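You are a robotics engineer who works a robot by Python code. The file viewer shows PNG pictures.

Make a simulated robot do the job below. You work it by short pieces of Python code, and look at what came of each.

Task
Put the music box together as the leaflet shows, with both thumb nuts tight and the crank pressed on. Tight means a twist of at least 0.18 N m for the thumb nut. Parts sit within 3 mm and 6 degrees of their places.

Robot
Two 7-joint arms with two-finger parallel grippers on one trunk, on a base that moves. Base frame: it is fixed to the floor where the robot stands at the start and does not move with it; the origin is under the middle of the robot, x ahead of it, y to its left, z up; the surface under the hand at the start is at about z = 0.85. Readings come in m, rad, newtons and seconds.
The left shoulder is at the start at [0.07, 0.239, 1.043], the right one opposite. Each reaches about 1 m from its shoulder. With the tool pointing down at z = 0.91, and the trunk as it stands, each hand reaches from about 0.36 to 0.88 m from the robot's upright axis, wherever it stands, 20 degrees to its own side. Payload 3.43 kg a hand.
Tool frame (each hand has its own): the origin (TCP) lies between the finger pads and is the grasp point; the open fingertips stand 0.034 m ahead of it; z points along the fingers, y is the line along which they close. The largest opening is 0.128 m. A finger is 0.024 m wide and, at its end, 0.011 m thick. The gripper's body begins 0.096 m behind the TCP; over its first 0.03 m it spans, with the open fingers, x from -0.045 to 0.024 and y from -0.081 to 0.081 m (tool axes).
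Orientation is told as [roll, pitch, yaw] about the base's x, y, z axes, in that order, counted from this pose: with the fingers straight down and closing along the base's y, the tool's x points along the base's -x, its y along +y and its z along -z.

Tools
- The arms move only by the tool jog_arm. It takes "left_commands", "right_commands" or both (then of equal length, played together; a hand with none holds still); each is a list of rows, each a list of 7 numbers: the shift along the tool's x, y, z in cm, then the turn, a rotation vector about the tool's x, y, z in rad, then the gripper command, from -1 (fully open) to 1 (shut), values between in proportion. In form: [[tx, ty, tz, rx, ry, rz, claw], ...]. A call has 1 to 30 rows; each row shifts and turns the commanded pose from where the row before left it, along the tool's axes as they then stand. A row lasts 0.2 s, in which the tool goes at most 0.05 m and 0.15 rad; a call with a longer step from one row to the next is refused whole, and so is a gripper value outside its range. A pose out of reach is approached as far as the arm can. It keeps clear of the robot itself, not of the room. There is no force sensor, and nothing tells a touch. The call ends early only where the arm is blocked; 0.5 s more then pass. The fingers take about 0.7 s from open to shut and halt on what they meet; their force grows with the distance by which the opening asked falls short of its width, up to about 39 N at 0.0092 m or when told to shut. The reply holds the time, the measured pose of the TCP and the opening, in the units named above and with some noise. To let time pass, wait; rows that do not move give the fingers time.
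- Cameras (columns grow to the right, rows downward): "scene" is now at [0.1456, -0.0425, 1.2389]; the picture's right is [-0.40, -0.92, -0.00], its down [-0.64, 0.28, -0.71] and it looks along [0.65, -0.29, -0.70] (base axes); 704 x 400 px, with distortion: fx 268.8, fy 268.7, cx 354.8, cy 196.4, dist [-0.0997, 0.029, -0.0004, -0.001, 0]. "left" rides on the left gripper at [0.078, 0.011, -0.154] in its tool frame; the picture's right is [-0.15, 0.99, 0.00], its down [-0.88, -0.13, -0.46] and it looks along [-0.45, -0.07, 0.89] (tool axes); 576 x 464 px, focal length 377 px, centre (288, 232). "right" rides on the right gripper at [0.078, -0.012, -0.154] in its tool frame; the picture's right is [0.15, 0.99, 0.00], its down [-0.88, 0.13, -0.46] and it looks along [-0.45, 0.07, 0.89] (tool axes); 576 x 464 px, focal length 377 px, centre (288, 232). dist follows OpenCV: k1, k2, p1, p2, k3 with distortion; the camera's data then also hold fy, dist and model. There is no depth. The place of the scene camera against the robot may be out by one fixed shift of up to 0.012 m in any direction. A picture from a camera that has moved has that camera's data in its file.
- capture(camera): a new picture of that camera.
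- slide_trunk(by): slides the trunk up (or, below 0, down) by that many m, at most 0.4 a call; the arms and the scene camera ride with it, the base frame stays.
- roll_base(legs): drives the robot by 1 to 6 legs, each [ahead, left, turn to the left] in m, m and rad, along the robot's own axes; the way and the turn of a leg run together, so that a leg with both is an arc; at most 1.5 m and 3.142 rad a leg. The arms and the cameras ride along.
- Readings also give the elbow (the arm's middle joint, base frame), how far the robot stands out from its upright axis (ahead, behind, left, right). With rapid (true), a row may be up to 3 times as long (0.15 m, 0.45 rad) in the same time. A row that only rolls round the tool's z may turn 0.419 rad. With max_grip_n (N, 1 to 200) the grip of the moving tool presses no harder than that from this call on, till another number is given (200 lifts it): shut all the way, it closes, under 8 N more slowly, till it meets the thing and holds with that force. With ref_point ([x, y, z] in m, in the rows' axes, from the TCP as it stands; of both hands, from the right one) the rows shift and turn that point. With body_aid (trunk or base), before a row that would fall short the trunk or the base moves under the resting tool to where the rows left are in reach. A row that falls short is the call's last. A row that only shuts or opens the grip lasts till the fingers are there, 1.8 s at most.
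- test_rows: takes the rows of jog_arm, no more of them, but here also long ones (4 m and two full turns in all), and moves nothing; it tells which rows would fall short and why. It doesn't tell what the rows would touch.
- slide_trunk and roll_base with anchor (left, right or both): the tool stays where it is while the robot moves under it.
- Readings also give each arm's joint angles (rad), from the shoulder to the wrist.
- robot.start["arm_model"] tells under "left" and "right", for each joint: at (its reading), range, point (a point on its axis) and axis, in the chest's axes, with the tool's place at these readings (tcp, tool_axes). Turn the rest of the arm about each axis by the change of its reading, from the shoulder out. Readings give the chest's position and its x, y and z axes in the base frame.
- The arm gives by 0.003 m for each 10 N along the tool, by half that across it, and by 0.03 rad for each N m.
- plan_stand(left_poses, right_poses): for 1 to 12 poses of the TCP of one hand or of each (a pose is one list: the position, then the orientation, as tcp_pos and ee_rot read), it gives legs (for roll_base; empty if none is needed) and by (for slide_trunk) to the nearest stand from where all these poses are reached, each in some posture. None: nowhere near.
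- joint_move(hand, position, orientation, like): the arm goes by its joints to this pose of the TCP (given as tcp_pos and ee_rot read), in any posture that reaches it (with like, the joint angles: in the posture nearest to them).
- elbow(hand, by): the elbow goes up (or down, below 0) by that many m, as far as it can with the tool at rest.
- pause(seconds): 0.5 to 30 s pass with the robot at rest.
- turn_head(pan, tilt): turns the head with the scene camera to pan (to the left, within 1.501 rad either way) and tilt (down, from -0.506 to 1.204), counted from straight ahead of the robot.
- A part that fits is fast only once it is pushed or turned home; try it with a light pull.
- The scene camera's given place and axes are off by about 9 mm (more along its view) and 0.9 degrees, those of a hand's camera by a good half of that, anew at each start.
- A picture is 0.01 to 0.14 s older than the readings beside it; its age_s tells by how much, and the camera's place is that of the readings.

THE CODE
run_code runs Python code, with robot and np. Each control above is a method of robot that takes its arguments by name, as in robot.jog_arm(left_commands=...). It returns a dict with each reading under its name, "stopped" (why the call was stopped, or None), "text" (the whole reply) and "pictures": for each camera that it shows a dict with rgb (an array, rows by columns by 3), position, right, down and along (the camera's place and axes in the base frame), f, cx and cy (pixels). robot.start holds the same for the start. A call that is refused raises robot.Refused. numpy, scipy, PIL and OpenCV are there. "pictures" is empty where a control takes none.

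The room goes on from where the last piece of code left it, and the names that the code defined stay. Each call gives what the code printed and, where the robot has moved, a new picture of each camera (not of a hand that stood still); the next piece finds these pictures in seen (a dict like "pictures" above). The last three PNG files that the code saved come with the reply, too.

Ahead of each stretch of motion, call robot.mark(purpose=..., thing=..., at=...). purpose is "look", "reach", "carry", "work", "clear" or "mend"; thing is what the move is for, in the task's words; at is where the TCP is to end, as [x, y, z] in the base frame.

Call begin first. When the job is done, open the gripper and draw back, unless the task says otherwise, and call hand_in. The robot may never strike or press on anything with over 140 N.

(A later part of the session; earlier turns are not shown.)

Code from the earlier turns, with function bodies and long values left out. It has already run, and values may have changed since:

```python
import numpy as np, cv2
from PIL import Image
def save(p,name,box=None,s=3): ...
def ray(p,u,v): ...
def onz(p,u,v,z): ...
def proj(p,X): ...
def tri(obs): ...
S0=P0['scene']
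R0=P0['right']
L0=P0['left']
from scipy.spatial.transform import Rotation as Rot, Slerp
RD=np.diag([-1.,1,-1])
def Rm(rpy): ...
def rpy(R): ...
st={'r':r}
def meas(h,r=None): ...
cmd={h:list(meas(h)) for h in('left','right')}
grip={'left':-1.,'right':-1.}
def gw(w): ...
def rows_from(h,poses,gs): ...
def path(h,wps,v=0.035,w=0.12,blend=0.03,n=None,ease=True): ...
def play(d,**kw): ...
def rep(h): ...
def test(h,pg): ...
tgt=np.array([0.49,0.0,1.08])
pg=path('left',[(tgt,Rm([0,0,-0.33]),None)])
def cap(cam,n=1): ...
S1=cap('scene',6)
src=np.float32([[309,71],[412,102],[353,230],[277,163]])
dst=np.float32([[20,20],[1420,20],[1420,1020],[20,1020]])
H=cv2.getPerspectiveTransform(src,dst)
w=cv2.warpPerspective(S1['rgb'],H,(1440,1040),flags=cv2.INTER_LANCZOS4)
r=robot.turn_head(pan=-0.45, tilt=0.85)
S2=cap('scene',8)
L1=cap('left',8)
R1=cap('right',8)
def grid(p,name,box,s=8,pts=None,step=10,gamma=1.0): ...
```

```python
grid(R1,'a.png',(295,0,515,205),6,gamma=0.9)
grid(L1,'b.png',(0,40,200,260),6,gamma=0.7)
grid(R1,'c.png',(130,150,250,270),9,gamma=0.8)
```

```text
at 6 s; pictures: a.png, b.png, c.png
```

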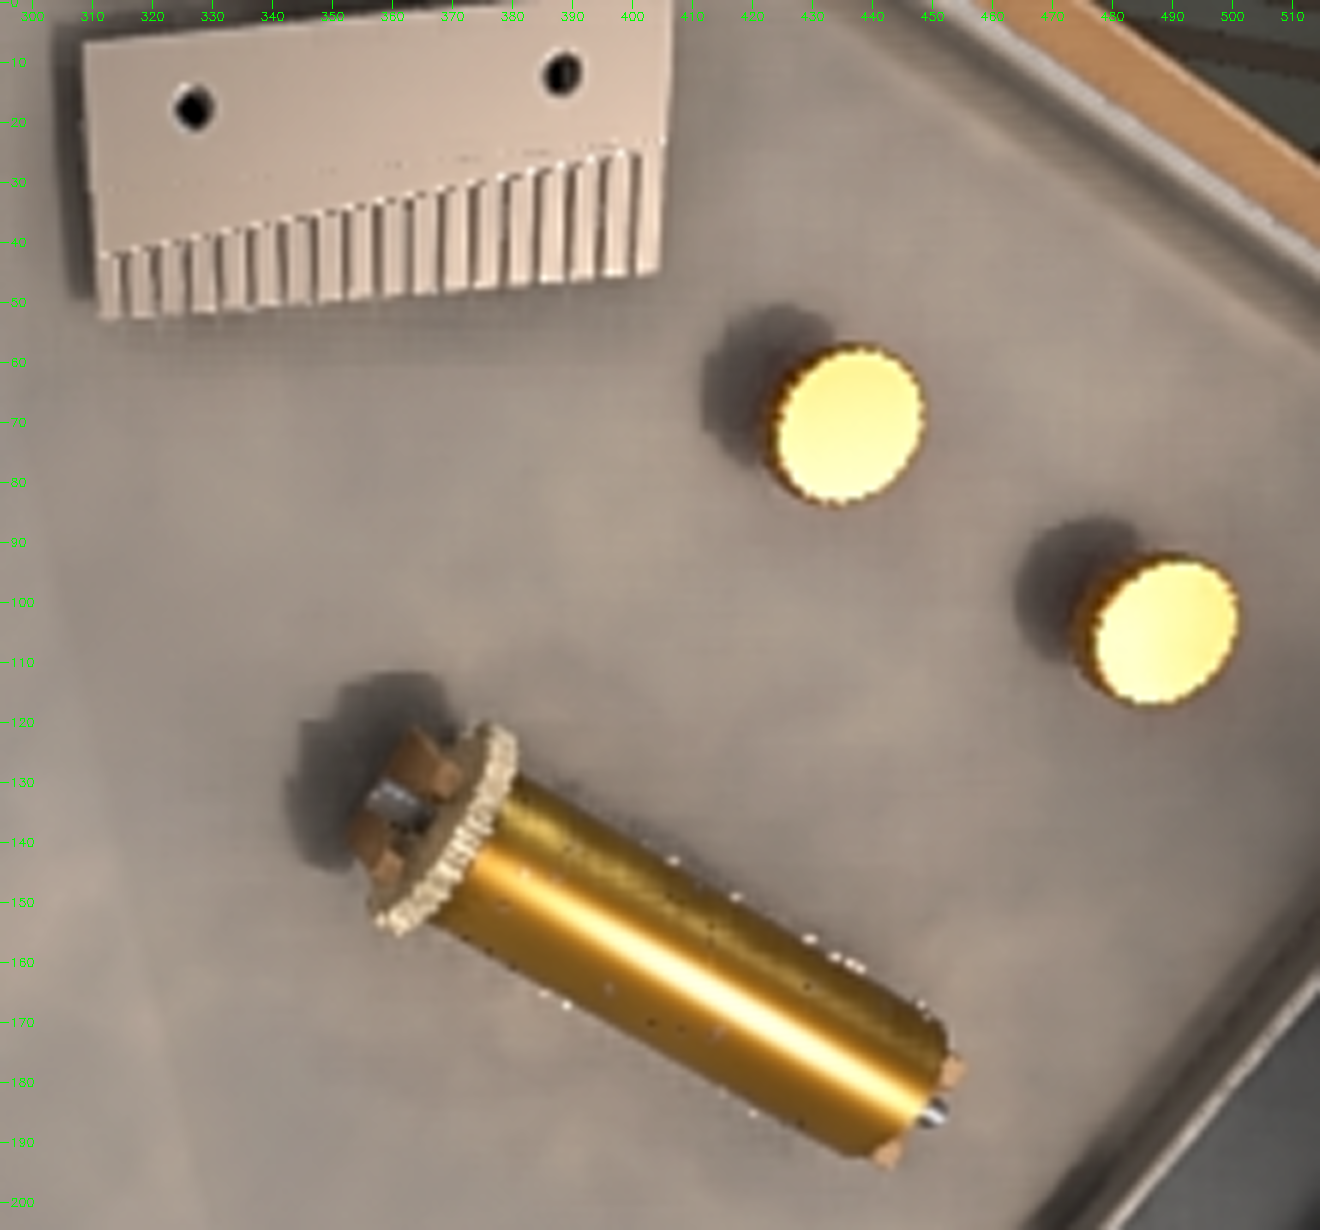

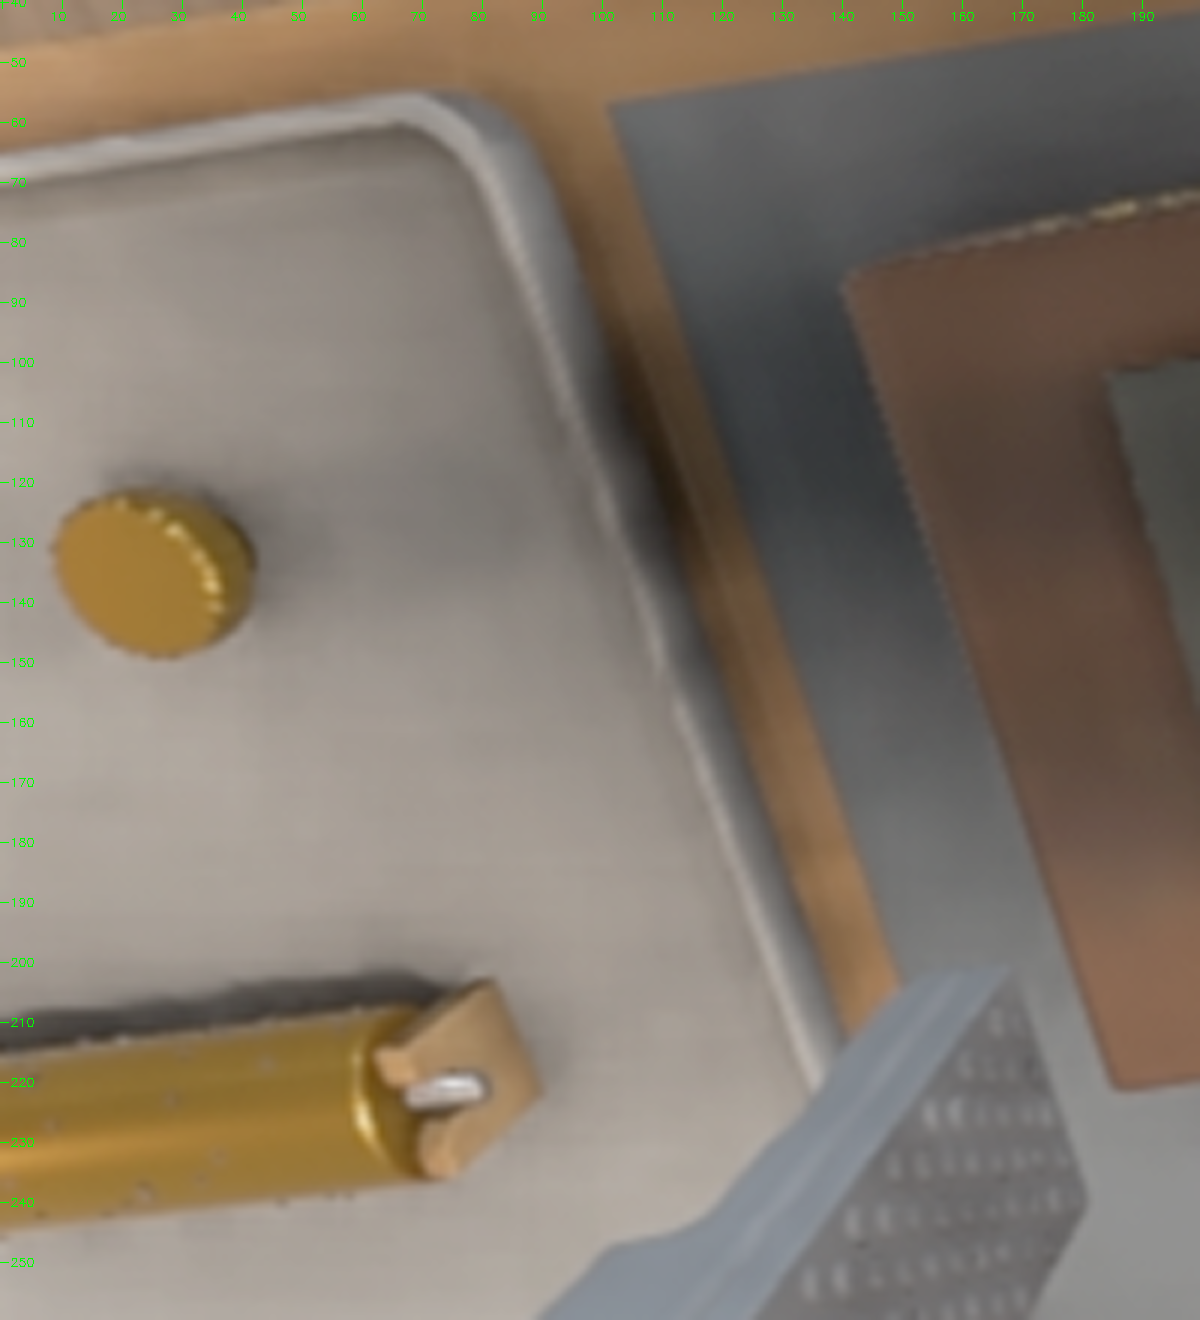

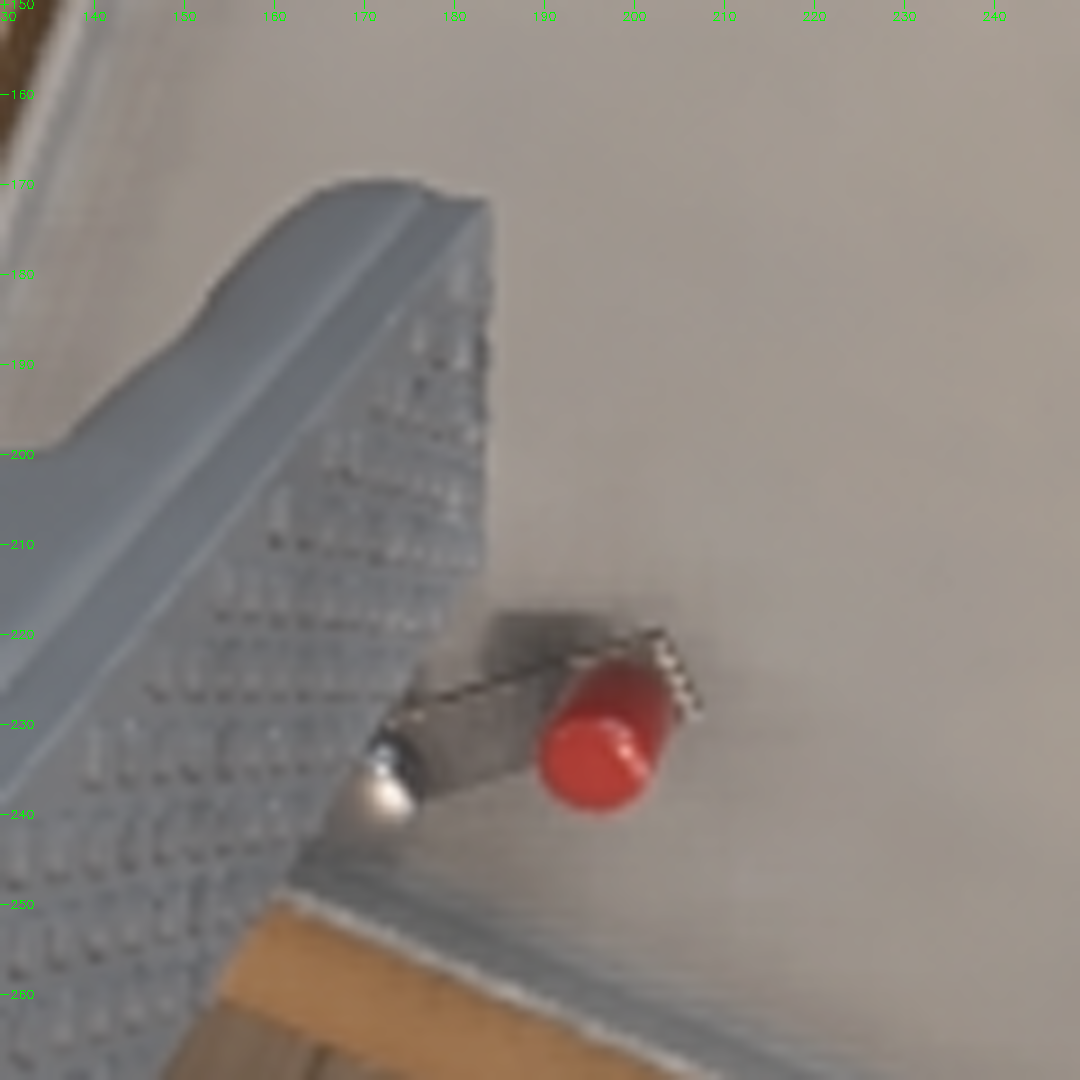

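```python
grid(R1,'a.png',(390,140,576,320),6,gamma=0.7)
grid(L1,'b.png',(120,140,480,290),4,gamma=0.6)
grid(S1,'c.png',(400,220,590,390),7,gamma=0.7)
```

```text
at 6 s; pictures: a.png, b.png, c.png
```

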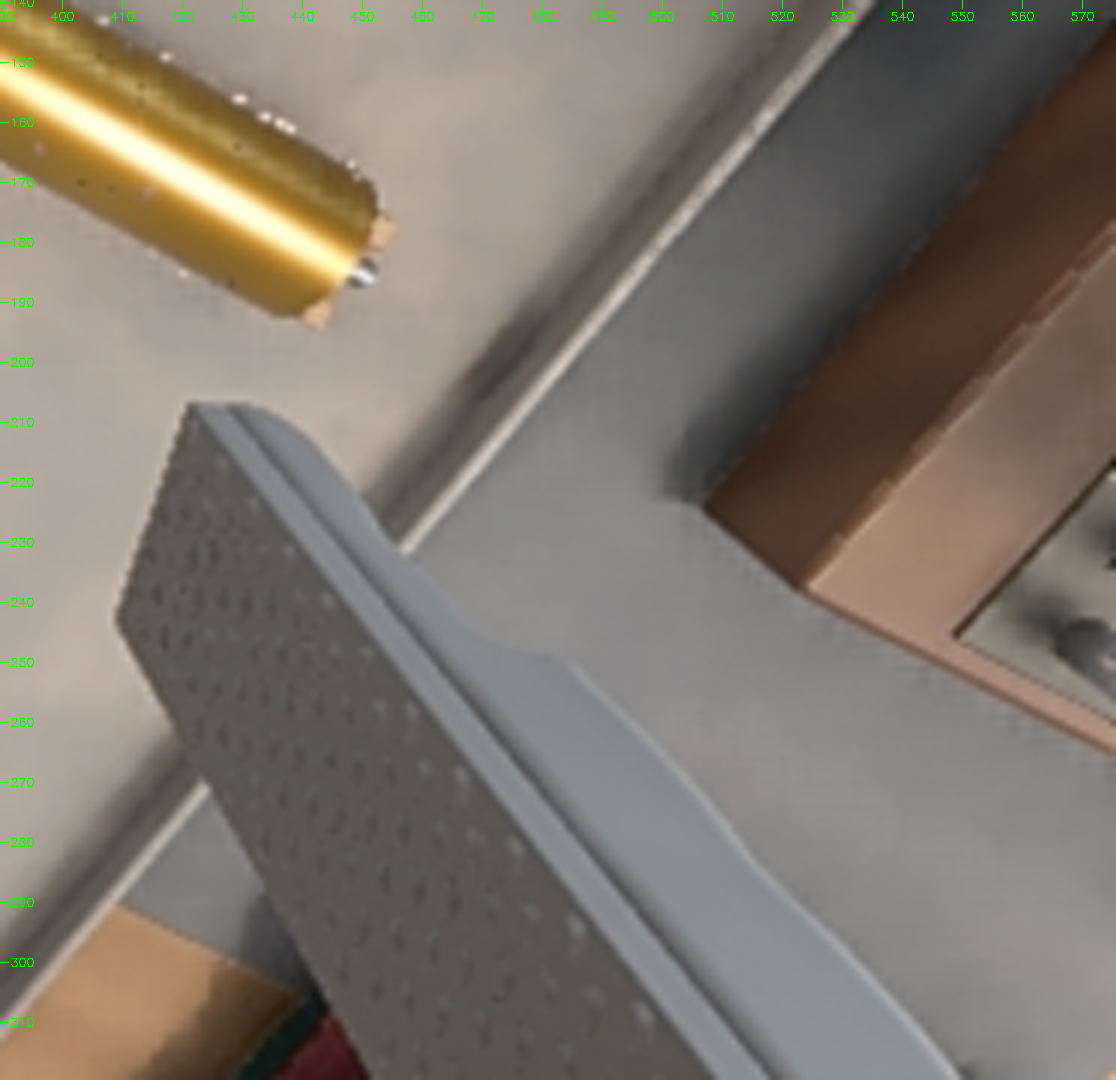

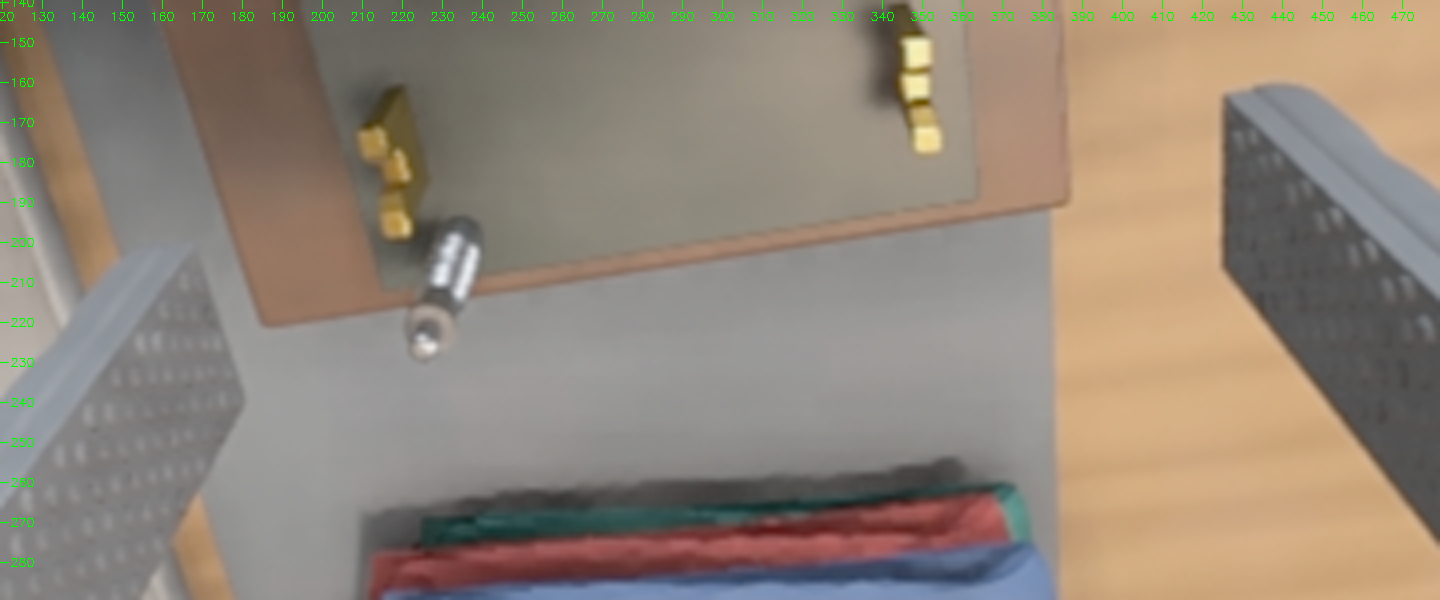

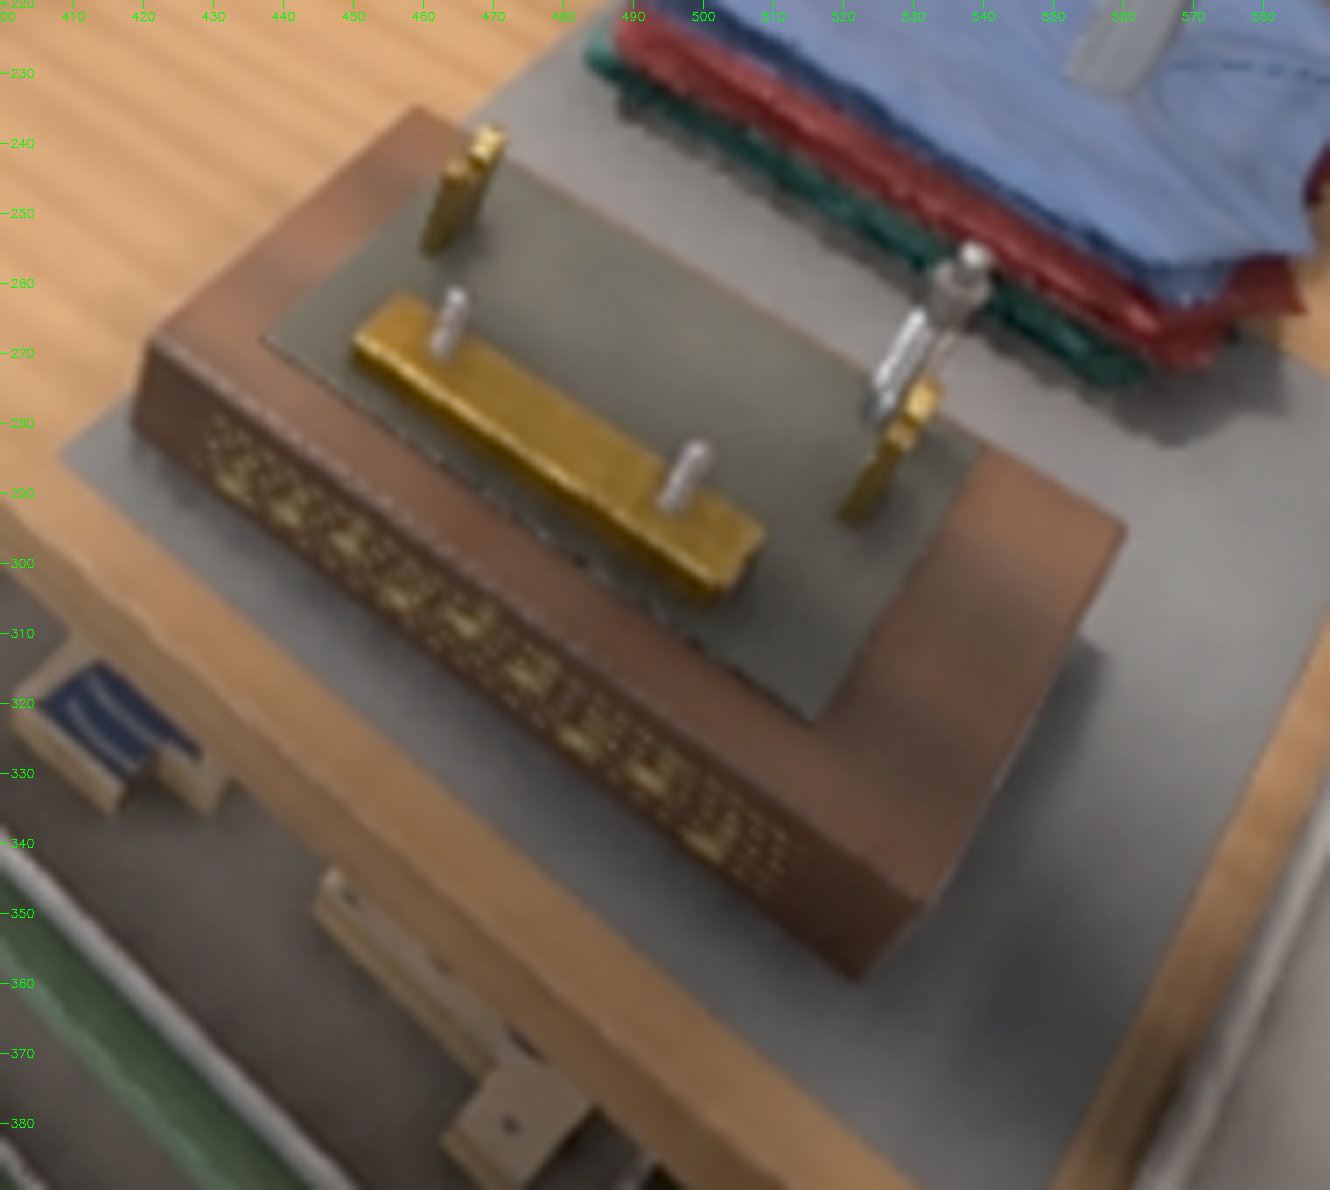

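```python
from scipy.optimize import least_squares
def Z(x0,y0,s): return lambda X,Y:(x0+(X+0.5)/s-0.5,y0+(Y+0.5)/s-0.5)
views={'L1':(L1,'left'),'R1':(R1,'right'),'S1':(S1,'scene'),'S2':(S2,'scene')}
OBS=[]
def add(v,z,sig=0.6,**kw):
    for k,xy in kw.items(): OBS.append((v,k,np.array(z(*xy)),sig))
add('L1',Z(130,30,5),tFR=(58,283),tFL=(1251,66),tBL=(1291,803),tBR=(283,959),pFR=(274,359),pFL=(1129,208),pBL=(1178,796),pBR=(432,912),bFR=(431,390),bFL=(1017,282),bBL=(1036,417),bBR=(468,520),sR=(541,459),sL=(922,392),uLF=(1100,614),uLM=(1099,656),uLB=(1112,721),uRF=(418,726),uRM=(448,757),uRB=(447,827),shaft=(483,978))
add('S2',Z(170,120,8),tFL=(133,820),tFR=(1088,716),tBR=(1071,310),tBL=(260,394),gFL=(212,915),gFR=(1105,817),pFL=(243,729),pFR=(926,656),pBR=(936,327),bFL=(320,657),bFR=(783,604),bBR=(786,534),bBL=(337,583),sL=(372,543),sR=(664,516),shaft=(778,174),uLB=(320,368),uLF=(303,427),uRB=(832,322),uRF=(826,374))
add('S1',Z(400,220,7),tFL=(148,342),tFR=(925,905),tBR=(1128,528),tBL=(418,104),gFL=(131,425),gFR=(857,981),pFL=(262,340),pFR=(812,722),pBR=(986,446),bFL=(353,340),bFR=(722,586),bBR=(766,532),bBL=(405,294),sL=(457,297),sR=(698,451),shaft=(974,255))
add('R1',Z(390,140,6),tBR=(806,590),gBR=(703,505),pBR=(955,635))
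add('R1',Z(130,150,9),knob=(594,765))
add('R1',Z(295,0,6),hR=(194,108),hL=(562,74),cFR=(82,42),cBR=(99,319),cBL=(660,271),nutR=(850,424),nutL=(1166,632),axL=(937,1113))
add('S2',Z(335,90,8),nutL=(345,850),nutR=(645,825),hR=(1104,773),hL=(959,893),cFR=(1180,765),cBR=(1046,674),cBL=(812,855),axL=(203,577),knob=(842,106))
add('L1',Z(0,40,6),nutL=(135,578),axL=(482,1086))
# finger tip corners: (cam, sign x, sign y, opening, pixel)
FING=[('right',1,-1,.1278,Z(130,150,9)(490,200)),('right',-1,-1,.1278,Z(130,150,9)(484,570)),('right',1,1,.1278,Z(390,140,6)(192,403)),('right',-1,1,.1278,Z(390,140,6)(114,620)),
('left',1,-1,.128,Z(0,40,6)(1008,966)),('left',-1,-1,.128,Z(0,40,6)(1088,1198)),('left',1,1,.128,Z(120,140,4)(1225,95)),('left',-1,1,.128,Z(120,140,4)(1223,266))]
def axes(p): 
    M=np.array([p['right'],p['down'],p['along']]).T;U,_,V=np.linalg.svd(M);return U@V
# nominal mounts from readings
MOUNT={}
for h,ps in(('left',[(L0,robot.start),(L1,st['r'])]),('right',[(R0,robot.start),(R1,st['r'])])):
    for p,rr in ps:
        t,R=meas(h,rr);print(h,R.T@(p['position']-t),(R.T@axes(p)).T.ravel())
    MOUNT[h]=(R.T@(p['position']-t),R.T@axes(p))
def corr(p,e):
    A=axes(p);q=dict(p);q['position']=np.array(p['position'])+A@e[:3];B=A@Rot.from_rotvec(e[3:6]).as_matrix()
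    q['right'],q['down'],q['along']=B.T
    if len(e)>6: q['position']=q['position']+e[6:9]
    return q
def toolcam(h):
    t,A=MOUNT[h];return dict(position=t,right=A[:,0],down=A[:,1],along=A[:,2],f=377.2,cx=288.,cy=232.)
for h,sx,sy,w,uv in FING: print(h,np.array(uv),proj(toolcam(h),[sx*.012,sy*w/2,.034]))
```

```text
left [ 0.0781  0.011  -0.1537] [-0.1468  0.9892  0.0012 -0.8807 -0.1301 -0.4555 -0.4504 -0.0679  0.8902]
left [ 0.0773  0.0107 -0.1539] [-0.1455  0.9894 -0.0014 -0.8807 -0.1301 -0.4554 -0.4507 -0.0651  0.8903]
right [ 0.0765 -0.0115 -0.1529] [ 0.148   0.989   0.0001 -0.8803  0.1318 -0.4557 -0.4507  0.0673  0.8902]
right [ 0.0763 -0.0113 -0.153 ] [ 0.148   0.989   0.001  -0.8808  0.1322 -0.4547 -0.4498  0.0664  0.8907]
right [184.     171.7778] [167.485  162.5593]
right [183.3333 212.8889] [167.2941 205.5816]
right [421.5833 206.75  ] [410.427  197.3038]
right [408.5833 242.9167] [397.829  236.8221]
left [167.5833 200.5833] [166.9761 197.6553]
left [180.9167 239.25  ] [179.3419 236.9473]
left [425.875 163.375] [408.9676 163.6584]
left [425.375 206.125] [409.0093 206.3561]
at 6 s; pictures: none, as the robot has not moved
```

```python
MOUNT['left']=(np.array([.078,.011,-.154]),axes(dict(right=[-0.1465,0.9892,0],down=[-0.8807,-0.1301,-0.4555],along=[-0.4505,-0.0667,0.8902])))
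MOUNT['right']=(np.array([.078,-.0115,-.154]),axes(dict(right=[0.148,0.989,0],down=[-0.8805,0.132,-0.455],along=[-0.4503,0.067,0.8905])))
# box model: origin midway between the studs, a forward, b left
BP=dict(x=.475,y=.02,yaw=-.33,zg=.85,zt=.885,zp=.888,zb=.90,zs=.915,zu=.92,zm=.912,zsh=.945,tF=-.03,tB=.09,tL=.06,tR=-.09,pF=-.015,pB=.08,pL=.05,pR=-.06,bF=-.01,bB=.01,bL=.04,bR=-.04,s=.027,ua=.05,ud=.008,uL=.05,uR=-.05,sha=.07,shb=-.04)
def boxpts(B):
    d={}
    for k,z in(('t','zt'),('p','zp'),('b','zb'),('g','zg')):
        kk='t' if k=='g' else k
        for f in'FB':
            for l in'LR': d[k+f+l]=(B[kk+f],B[kk+l],B[z])
    d['sL']=(0,B['s'],B['zs']);d['sR']=(0,-B['s'],B['zs'])
    d['sL0']=(0,B['s'],B['zb']);d['sR0']=(0,-B['s'],B['zb'])
    for l in'LR':
        d['u'+l+'F']=(B['ua']-B['ud'],B['u'+l],B['zu']);d['u'+l+'B']=(B['ua']+B['ud'],B['u'+l],B['zu']);d['u'+l+'M']=(B['ua'],B['u'+l],B['zm'])
    d['shaft']=(B['sha'],B['shb'],B['zsh']);d['shaft0']=(B['sha'],B['shb'],B['zp'])
    c,s=np.cos(B['yaw']),np.sin(B['yaw'])
    return {k:np.array([B['x']+c*a-s*b,B['y']+s*a+c*b,z]) for k,(a,b,z) in d.items()}
E={'left':np.zeros(6),'right':np.zeros(6),'scene':np.zeros(9)}
FP={};FG=np.array([.012,.034,0.]);VE={}
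def solve(verbose=True,vs=(0.0004,0.001)):
    global BP,FG
    bk=list(BP);bp=boxpts(BP)
    names=sorted({k for v,k,_,_ in OBS if k not in bp and sum(o[1]==k for o in OBS)>1})
    for k in names:
        if k not in FP: FP[k]=tri([(views[v][0],*uv) for v,kk,uv,_ in OBS if kk==k])[0]
    vk=list(views)
    x0=np.r_[[BP[k] for k in bk],E['left'],E['right'],E['scene'],FG,np.ravel([FP[k] for k in names]),np.zeros(6*len(vk))]
    n=len(bk)
    def unpack(x):
        m=n+24+3*len(names)
        return dict(zip(bk,x[:n])),{'left':x[n:n+6],'right':x[n+6:n+12],'scene':x[n+12:n+21]},x[n+21:n+24],dict(zip(names,x[n+24:m].reshape(-1,3))),dict(zip(vk,x[m:].reshape(-1,6)))
    byv={v:[o for o in OBS if o[0]==v and (o[1] in bp or o[1] in names)] for v in vk}
    def res(x,show=False):
        B,e,fg,fp,ve=unpack(x);pts={**boxpts(B),**fp};out=[]
        for v in vk:
            p,c=views[v];ee=e[c].copy();ee[:6]+=ve[v];q=corr(p,ee);os=byv[v]
            if os:
                d=np.atleast_2d(proj(q,np.array([pts[o[1]] for o in os])))-np.array([o[2] for o in os])
                out.append((d/np.array([o[3] for o in os])[:,None]).ravel())
                if show: print(v,'rms',np.sqrt((d**2).mean()).round(2),[(o[1],dd.round(1).tolist()) for o,dd in zip(os,d) if np.abs(dd).max()>1.3],'ve',(ve[v]*1000).round(1))
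            out.append(ve[v]/np.r_[[vs[0]]*3,[vs[1]]*3])
        for h,sx,sy,w,uv in FING:
            d=proj(corr(toolcam(h),e[h]),[sx*fg[0],sy*(w/2+fg[2]),fg[1]])-uv;out.append(d/0.7)
            if show: print(h,d.round(1),end=' ')
        for h in('left','right'): out.append(e[h]/np.r_[[.004]*3,[.007]*3])
        out.append(e['scene']/np.r_[[.007]*3,[.012]*3,[.007]*3]);out.append((fg-[.012,.034,0])/[.002,.0007,.0005])
        out.append((x[:n]-x0[:n])/0.1)
        return np.concatenate(out)
    s=least_squares(res,x0,loss='soft_l1',x_scale=0.001)
    BP,e,FG,fp,ve=unpack(s.x);E.update(e);FP.update(fp);VE.update(ve)
    sd=np.sqrt(np.diag(np.linalg.pinv(s.jac.T@s.jac)))
    if verbose:
        res(s.x,True);print()
        print({k:(round(float(v),4),round(float(d*1000),1)) for (k,v),d in zip(BP.items(),sd)});print({k:(v*1000).round(1) for k,v in E.items()},FG,'sd',(sd[n:n+12]*1000).round(1))
        print({k:v for k,v in fp.items() if not k.startswith('_')})
solve()
```

```text
L1 rms 0.34 [] ve [ 0.   0.   0.  -0.1 -0.   0.1]
R1 rms 0.28 [] ve [ 0.  -0.   0.   0.   0.  -0.1]
S1 rms 0.33 [] ve [ 0.   0.  -0.   0.  -0.1  0.1]
S2 rms 0.23 [] ve [ 0.   0.  -0.  -0.1  0.1 -0.1]
right [0.1 0.5] right [-0.3 -0.9] right [-0.2 -0.1] right [0.4 0.2] left [ 0.4 -0.3] left [-0.2  0.3] left [ 0.  -0.3] left [-0.2  0.2] 
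{'x': (0.4617, 1.1), 'y': (-0.0005, 0.8), 'yaw': (-0.3127, 3.1), 'zg': (0.8508, 2.6), 'zt': (0.8878, 2.3), 'zp': (0.8914, 2.4), 'zb': (0.9037, 2.4), 'zs': (0.9254, 2.4), 'zu': (0.9229, 2.4), 'zm': (0.9136, 2.9), 'zsh': (0.9513, 2.5), 'tF': (-0.0346, 0.7), 'tB': (0.0922, 0.9), 'tL': (0.0885, 0.7), 'tR': (-0.109, 0.7), 'pF': (-0.017, 0.6), 'pB': (0.086, 0.9), 'pL': (0.0673, 0.6), 'pR': (-0.0761, 0.6), 'bF': (-0.01, 0.6), 'bB': (0.0112, 0.7), 'bL': (0.0475, 0.6), 'bR': (-0.0483, 0.5), 's': (0.0297, 0.4), 'ua': (0.0486, 0.7), 'ud': (0.0091, 0.3), 'uL': (0.0532, 0.6), 'uR': (-0.06, 0.6), 'sha': (0.0737, 1.1), 'shb': (-0.0533, 0.6)}
{'left': array([-3.4, -2.4, 12.4, -7.3, -3.6,  3.5]), 'right': array([-7.3, -2.5, -2.4,  1.9, -1.1, -3.4]), 'scene': array([  6.2,   5.1, -17.5, -18.2,  10.8,   3.9,  -6.3,  -3.2,   1.6])} [0.0114 0.0339 0.    ] sd [1.  1.3 1.6 6.6 4.8 2.6 1.2 1.1 1.7 5.2 5.  2.9]
{'axL': array([ 0.4688, -0.2348,  0.8757]), 'cBL': array([ 0.3352, -0.3261,  0.8627]), 'cBR': array([ 0.3567, -0.4186,  0.8627]), 'cFR': array([ 0.3171, -0.4284,  0.8624]), 'hL': array([ 0.3099, -0.3502,  0.863 ]), 'hR': array([ 0.3236, -0.4086,  0.8626]), 'knob': array([ 0.5766, -0.524 ,  0.8781]), 'nutL': array([ 0.3775, -0.2242,  0.8731]), 'nutR': array([ 0.3535, -0.2899,  0.8722])}
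at 6 s; pictures: none, as the robot has not moved
```

```python
def C(v): 
    p,c=views[v];ee=E[c].copy()
    if v in VE: ee[:6]+=VE[v]
    return corr(p,ee)
def b2w(a,b,z):
    c,s=np.cos(BP['yaw']),np.sin(BP['yaw']);return np.array([BP['x']+c*a-s*b,BP['y']+s*a+c*b,z])
def w2b(X):
    c,s=np.cos(BP['yaw']),np.sin(BP['yaw']);d=np.array(X)[:2]-[BP['x'],BP['y']];return np.array([c*d[0]+s*d[1],-s*d[0]+c*d[1],X[2]])
z=Z(295,0,6)
for n,xy in dict(gear=(447,830),axR=(380,793),axL=(937,1113),e1=(520,775),e2=(930,1010),e3=(430,922),e4=(840,1155)).items():
    X=onz(C('R1'),*z(*xy),0.8757);print(n,X,w2b(X))
# left watching pose
T=b2w(0.02,-0.01,0.92);az=np.radians(55);el=np.radians(22)
hd=b2w(-np.cos(az),np.sin(az),0)-b2w(0,0,0);camp=T+0.34*(hd*np.cos(el)+np.array([0,0,np.sin(el)]))
e2=el-np.radians(12);zt=-(hd*np.cos(e2)+np.array([0,0,np.sin(e2)]));xt=-hd*np.sin(e2)+np.array([0,0,np.cos(e2)])
RL=np.array([xt,np.cross(zt,xt),zt]).T;pL=camp-RL@MOUNT['left'][0]
print(pL,w2b(pL),rpy(RL),Rot.from_matrix(cmd['left'][1].T@RL).as_rotvec())
for s in(-1,1): print('tip',w2b(pL+RL@[0,s*.075,.034]),'body',w2b(pL+RL@[-.045,s*.081,-.13]))
pgL=path('left',[(pL,RL,None)],w=0.125)
print(len(pgL[0]),test('left',pgL))
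for p,R in pgL[0][::3]: print(w2b(p),[w2b(p+R@np.array(q)).round(3) for q in([0,.075,.034],[0,-.075,.034],[0,0,-.24])])
```

```text
gear [ 0.4299 -0.3417  0.8757] [ 0.0747 -0.3345  0.8757]
axR [ 0.4252 -0.3554  0.8757] [ 0.0744 -0.3489  0.8757]
axL [ 0.4687 -0.2349  0.8757] [ 0.0787 -0.2209  0.8757]
e1 [ 0.4183 -0.3312  0.8757] [ 0.0604 -0.328   0.8757]
e2 [ 0.4492 -0.2432  0.8757] [ 0.0628 -0.2348  0.8757]
e3 [ 0.4469 -0.3407  0.8757] [ 0.0906 -0.3283  0.8757]
e4 [ 0.4798 -0.2506  0.8757] [ 0.0941 -0.2325  0.8757]
[0.4362 0.1564 0.9438] [-0.0726  0.1414  0.9438] [-0.      1.3963  1.869 ] [ 1.485   0.7568 -1.7698]
tip [0.0081 0.157  0.9379] body [-0.0841  0.2991  0.9221]
tip [-0.1148  0.071   0.9379] body [-0.2169  0.2062  0.9221]
22 every row is in reach
[0.025  0.0114 1.0776] [array([0.024, 0.086, 1.042]), array([ 0.026, -0.064,  1.046]), array([0.028, 0.018, 1.318])]
[0.0115 0.0294 1.0591] [array([-0.011,  0.092,  1.011]), array([ 0.028, -0.049,  1.042]), array([0.032, 0.086, 1.291])]
[-0.0032  0.0491  1.0389] [array([-0.046,  0.091,  0.983]), array([ 0.033, -0.025,  1.035]), array([0.021, 0.161, 1.25 ])]
[-0.018   0.0687  1.0186] [array([-0.075,  0.085,  0.962]), array([0.036, 0.007, 1.025]), array([-0.007,  0.228,  1.197])]
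[-0.0327  0.0884  0.9984] [array([-0.097,  0.077,  0.948]), array([0.036, 0.045, 1.009]), array([-0.05 ,  0.282,  1.139])]
[-0.0475  0.108   0.9782] [array([-0.11 ,  0.07 ,  0.941]), array([0.031, 0.086, 0.987]), array([-0.104,  0.319,  1.078])]
[-0.0623  0.1277  0.958 ] [array([-0.115,  0.068,  0.938]), array([0.02 , 0.128, 0.96 ]), array([-0.165,  0.335,  1.021])]
[-0.0726  0.1414  0.9438] [array([-0.115,  0.071,  0.938]), array([0.008, 0.157, 0.938]), array([-0.208,  0.335,  0.985])]
at 6 s; pictures: scene
```

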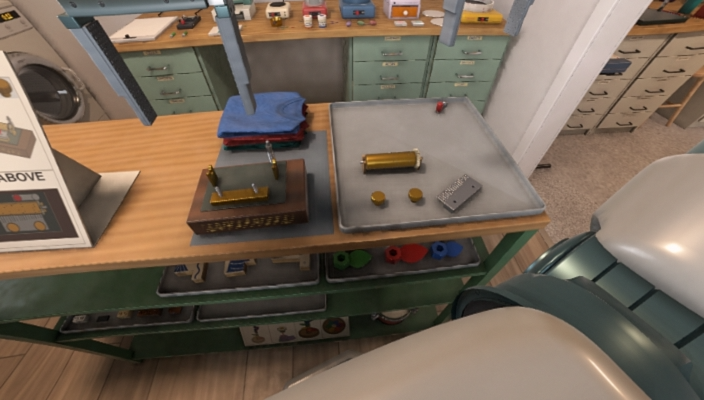

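```python
views['S0']=(S0,'scene')
lb=onz(C('S0'),101.5,261.5,0.851);print('leaf bottom right',w2b(lb))
o,d=ray(C('S0'),44,77.5);ts=np.linspace(.3,.9,601);W=np.array([w2b(o+t*d) for t in ts]);lt=W[np.argmin(abs(W[:,1]-w2b(lb)[1]))];print('top',lt)
lbb=w2b(lb);edge=np.array([lbb+(lt-lbb)*s+[0,k,0] for s in np.linspace(0,1,30) for k in np.linspace(0,.35,20)])
hull=np.array([[x,y,z] for x in(-.045,.024) for y in(-.081,.081) for z in(-.096,-.17)]+[[.11,0,-.16],[.09,0,-.21],[0,0,-.24],[0,.075,.034],[0,-.075,.034]])
print([round(min(np.linalg.norm(edge-w2b(p+R@q),axis=1).min() for q in hull),3) for p,R in pgL[0]])
pc=b2w(0.0765,-0.285,0.975);Rc=Rm([0,0,-0.346-np.pi/2])
pgR=path('right',[(pc,Rc,gw(0.062))],n=22)
print(test('right',pgR))
```

```text
leaf bottom right [-0.0359  0.2714  0.851 ]
top [0.1243 0.2714 1.1074]
[np.float64(0.193), np.float64(0.182), np.float64(0.168), np.float64(0.155), np.float64(0.145), np.float64(0.137), np.float64(0.131), np.float64(0.127), np.float64(0.125), np.float64(0.126), np.float64(0.103), np.float64(0.085), np.float64(0.072), np.float64(0.065), np.float64(0.065), np.float64(0.062), np.float64(0.054), np.float64(0.05), np.float64(0.05), np.float64(0.053), np.float64(0.057), np.float64(0.059)]
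every row is in reach
at 6 s; pictures: scene
```

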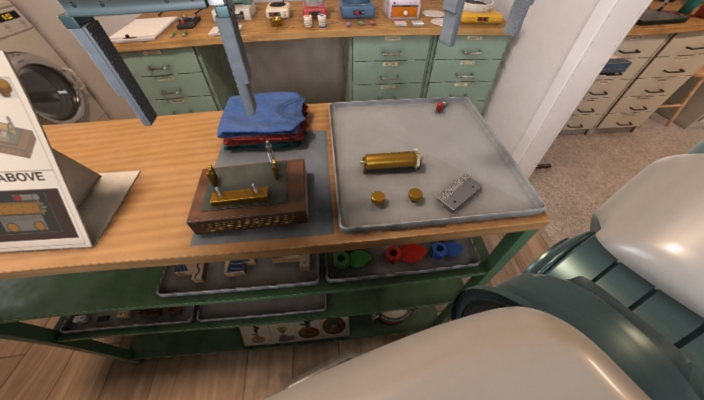

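```python
az=np.radians(50)
hd=b2w(-np.cos(az),np.sin(az),0)-b2w(0,0,0);camp=T+0.34*(hd*np.cos(el)+np.array([0,0,np.sin(el)]))
zt=-(hd*np.cos(e2)+np.array([0,0,np.sin(e2)]));xt=-hd*np.sin(e2)+np.array([0,0,np.cos(e2)])
RL=np.array([xt,np.cross(zt,xt),zt]).T;pL=camp-RL@MOUNT['left'][0]
pgL=path('left',[(pL,RL,None)],w=0.125)
print(min(min(np.linalg.norm(edge-w2b(p+R@q),axis=1).min() for q in hull) for p,R in pgL[0]),test('left',pgL))
pgR=path('right',[(pc,Rc,gw(0.062))],n=len(pgL[0]))
robot.mark(purpose="reach", thing="cylinder", at=pc.tolist())
r=play({'left':pgL,'right':pgR})
print(r['text'])
def snap(name,cam,n=5):
    p=cap(cam,n);views[name]=(p,cam);
    if cam!='scene':
        t,R=meas(cam);p['tcp']=(t,R);print(name,'cam in tool',R.T@(p['position']-t))
    return p
R2=snap('R2','right');L2=snap('L2','left')
```

```text
0.06750912998186455 left hand would fall short: row 21 (row 21: joint 4 at its end (1 is at the shoulder); short by 0.006 m and 0.07 rad; the last pose is in reach with the trunk moved by 0.05 m; with body_aid the robot looks for a place from which the rows are in reach)
left t 11.8 pos [0.4236 0.148  0.9485] rpy [-0.31   1.352  1.564] w 0.128 err mm [ 2.3 -4.1  4.7] rot err [ 0.0543 -0.0511 -0.088 ] q [1.628, 1.391, -1.808, 2.512, -0.764, 0.161, -1.038]
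right t 11.8 pos [ 0.4452 -0.296   0.9774] rpy [ 0.002  0.003 -1.884] w 0.0628 err mm [-1.6 -0.8  2.4] rot err [ 0.0022 -0.0029  0.0328] q [-0.41, 2.36, 0.565, 2.199, -0.962, 1.183, -0.367]
clock: 11.8
left_tcp_pos: [0.4236, 0.148, 0.9485]
left_ee_rot: [-0.31, 1.352, 1.564]
left_grip_width: 0.128
left_joint angles: [1.628, 1.391, -1.808, 2.512, -0.764, 0.161, -1.038]
left_elbow: [0.1767, 0.6523, 1.0434]
left hand out of reach, approached as far as the arm can: row 21 (row 21: joint 4 at its end (1 is at the shoulder); short by 0.007 m and 0.07 rad)
right_tcp_pos: [0.4452, -0.296, 0.9774]
right_ee_rot: [0.002, 0.003, -1.884]
right_grip_width: 0.0628
right_joint angles: [-0.41, 2.36, 0.565, 2.199, -0.962, 1.183, -0.367]
right_elbow: [0.2209, -0.5296, 1.3237]
left joints allow a turn about the tool's z of: [2.269, -5.585]
right joints allow a turn about the tool's z of: [3.491, -2.793]
trunk travel left (down, up): [-0.523, 0.417]
robot x, y, heading: [-0.0, -0.0027, -0.001]
stands out: [0.515, 0.299, 0.727, 0.613]
chest position: [0.0014, 0.0, 1.0439]
chest axes: [[1.0, 0.0, -0.0024], [0.0, 1.0, -0.0004], [0.0024, 0.0004, 1.0]]
head pan, tilt: [-0.452, 0.85]
R2 cam in tool [ 0.077  -0.0097 -0.1532]
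L2 cam in tool [ 0.079   0.0135 -0.1544]
at 12 s; pictures: scene, right, left
```

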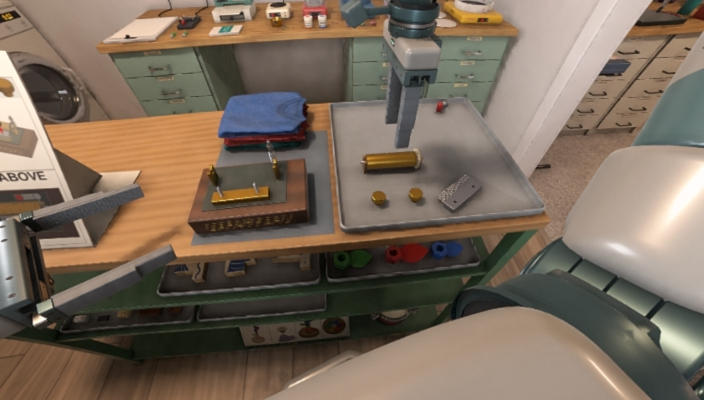

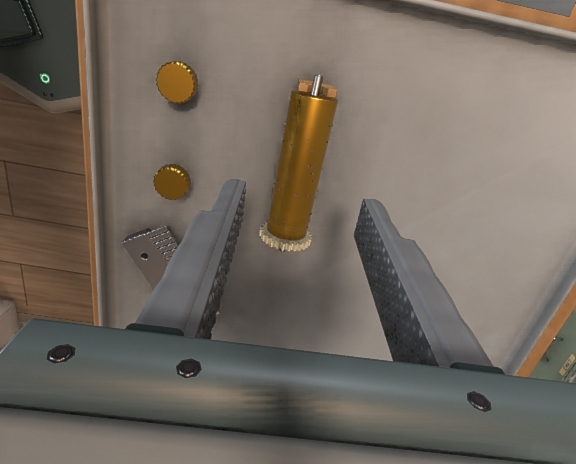

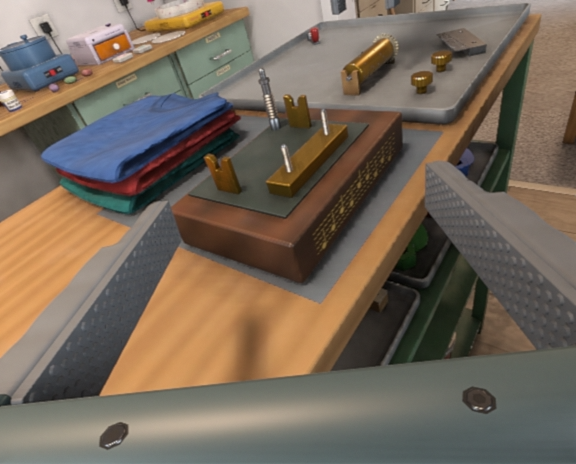

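```python
cmd['right']=list(pgR[0][20]);grip['right']=pgR[1][20];cmd['left']=list(meas('left'));rep('right')
print(robot.test_rows(right_commands=[[0,0,0,0,0,0,grip['right']]]))
for i in range(4):
    c=robot.capture(camera='right');print(c['text'],c['pictures']['right']['position'],c['pictures']['right']['along'])
grid(L2,'a.png',(165,55,415,290),5,gamma=0.7)
grid(R2,'b.png',(115,55,385,275),5,gamma=0.7)
grid(L2,'c.png',(295,15,495,105),7,gamma=0.8)
```

```text
right t 11.8 pos [ 0.4452 -0.296   0.9774] rpy [ 0.002  0.003 -1.884] w 0.0628 err mm [-1.3  1.4 -0.4] rot err [ 0.0022 -0.0028 -0.0004] q [-0.41, 2.36, 0.565, 2.199, -0.962, 1.183, -0.367]
{'stopped': None, 'text': 'every row is in reach', 'every row is in reach': '', 'pictures': {}}
taken [ 0.4593 -0.2201  1.1308] [-0.0741 -0.449  -0.8905]
taken [ 0.4593 -0.2201  1.1308] [-0.0741 -0.449  -0.8905]
taken [ 0.4593 -0.2201  1.1308] [-0.0741 -0.449  -0.8905]
taken [ 0.4593 -0.2201  1.1308] [-0.0741 -0.449  -0.8905]
at 12 s; pictures: scene, a.png, b.png, c.png
```

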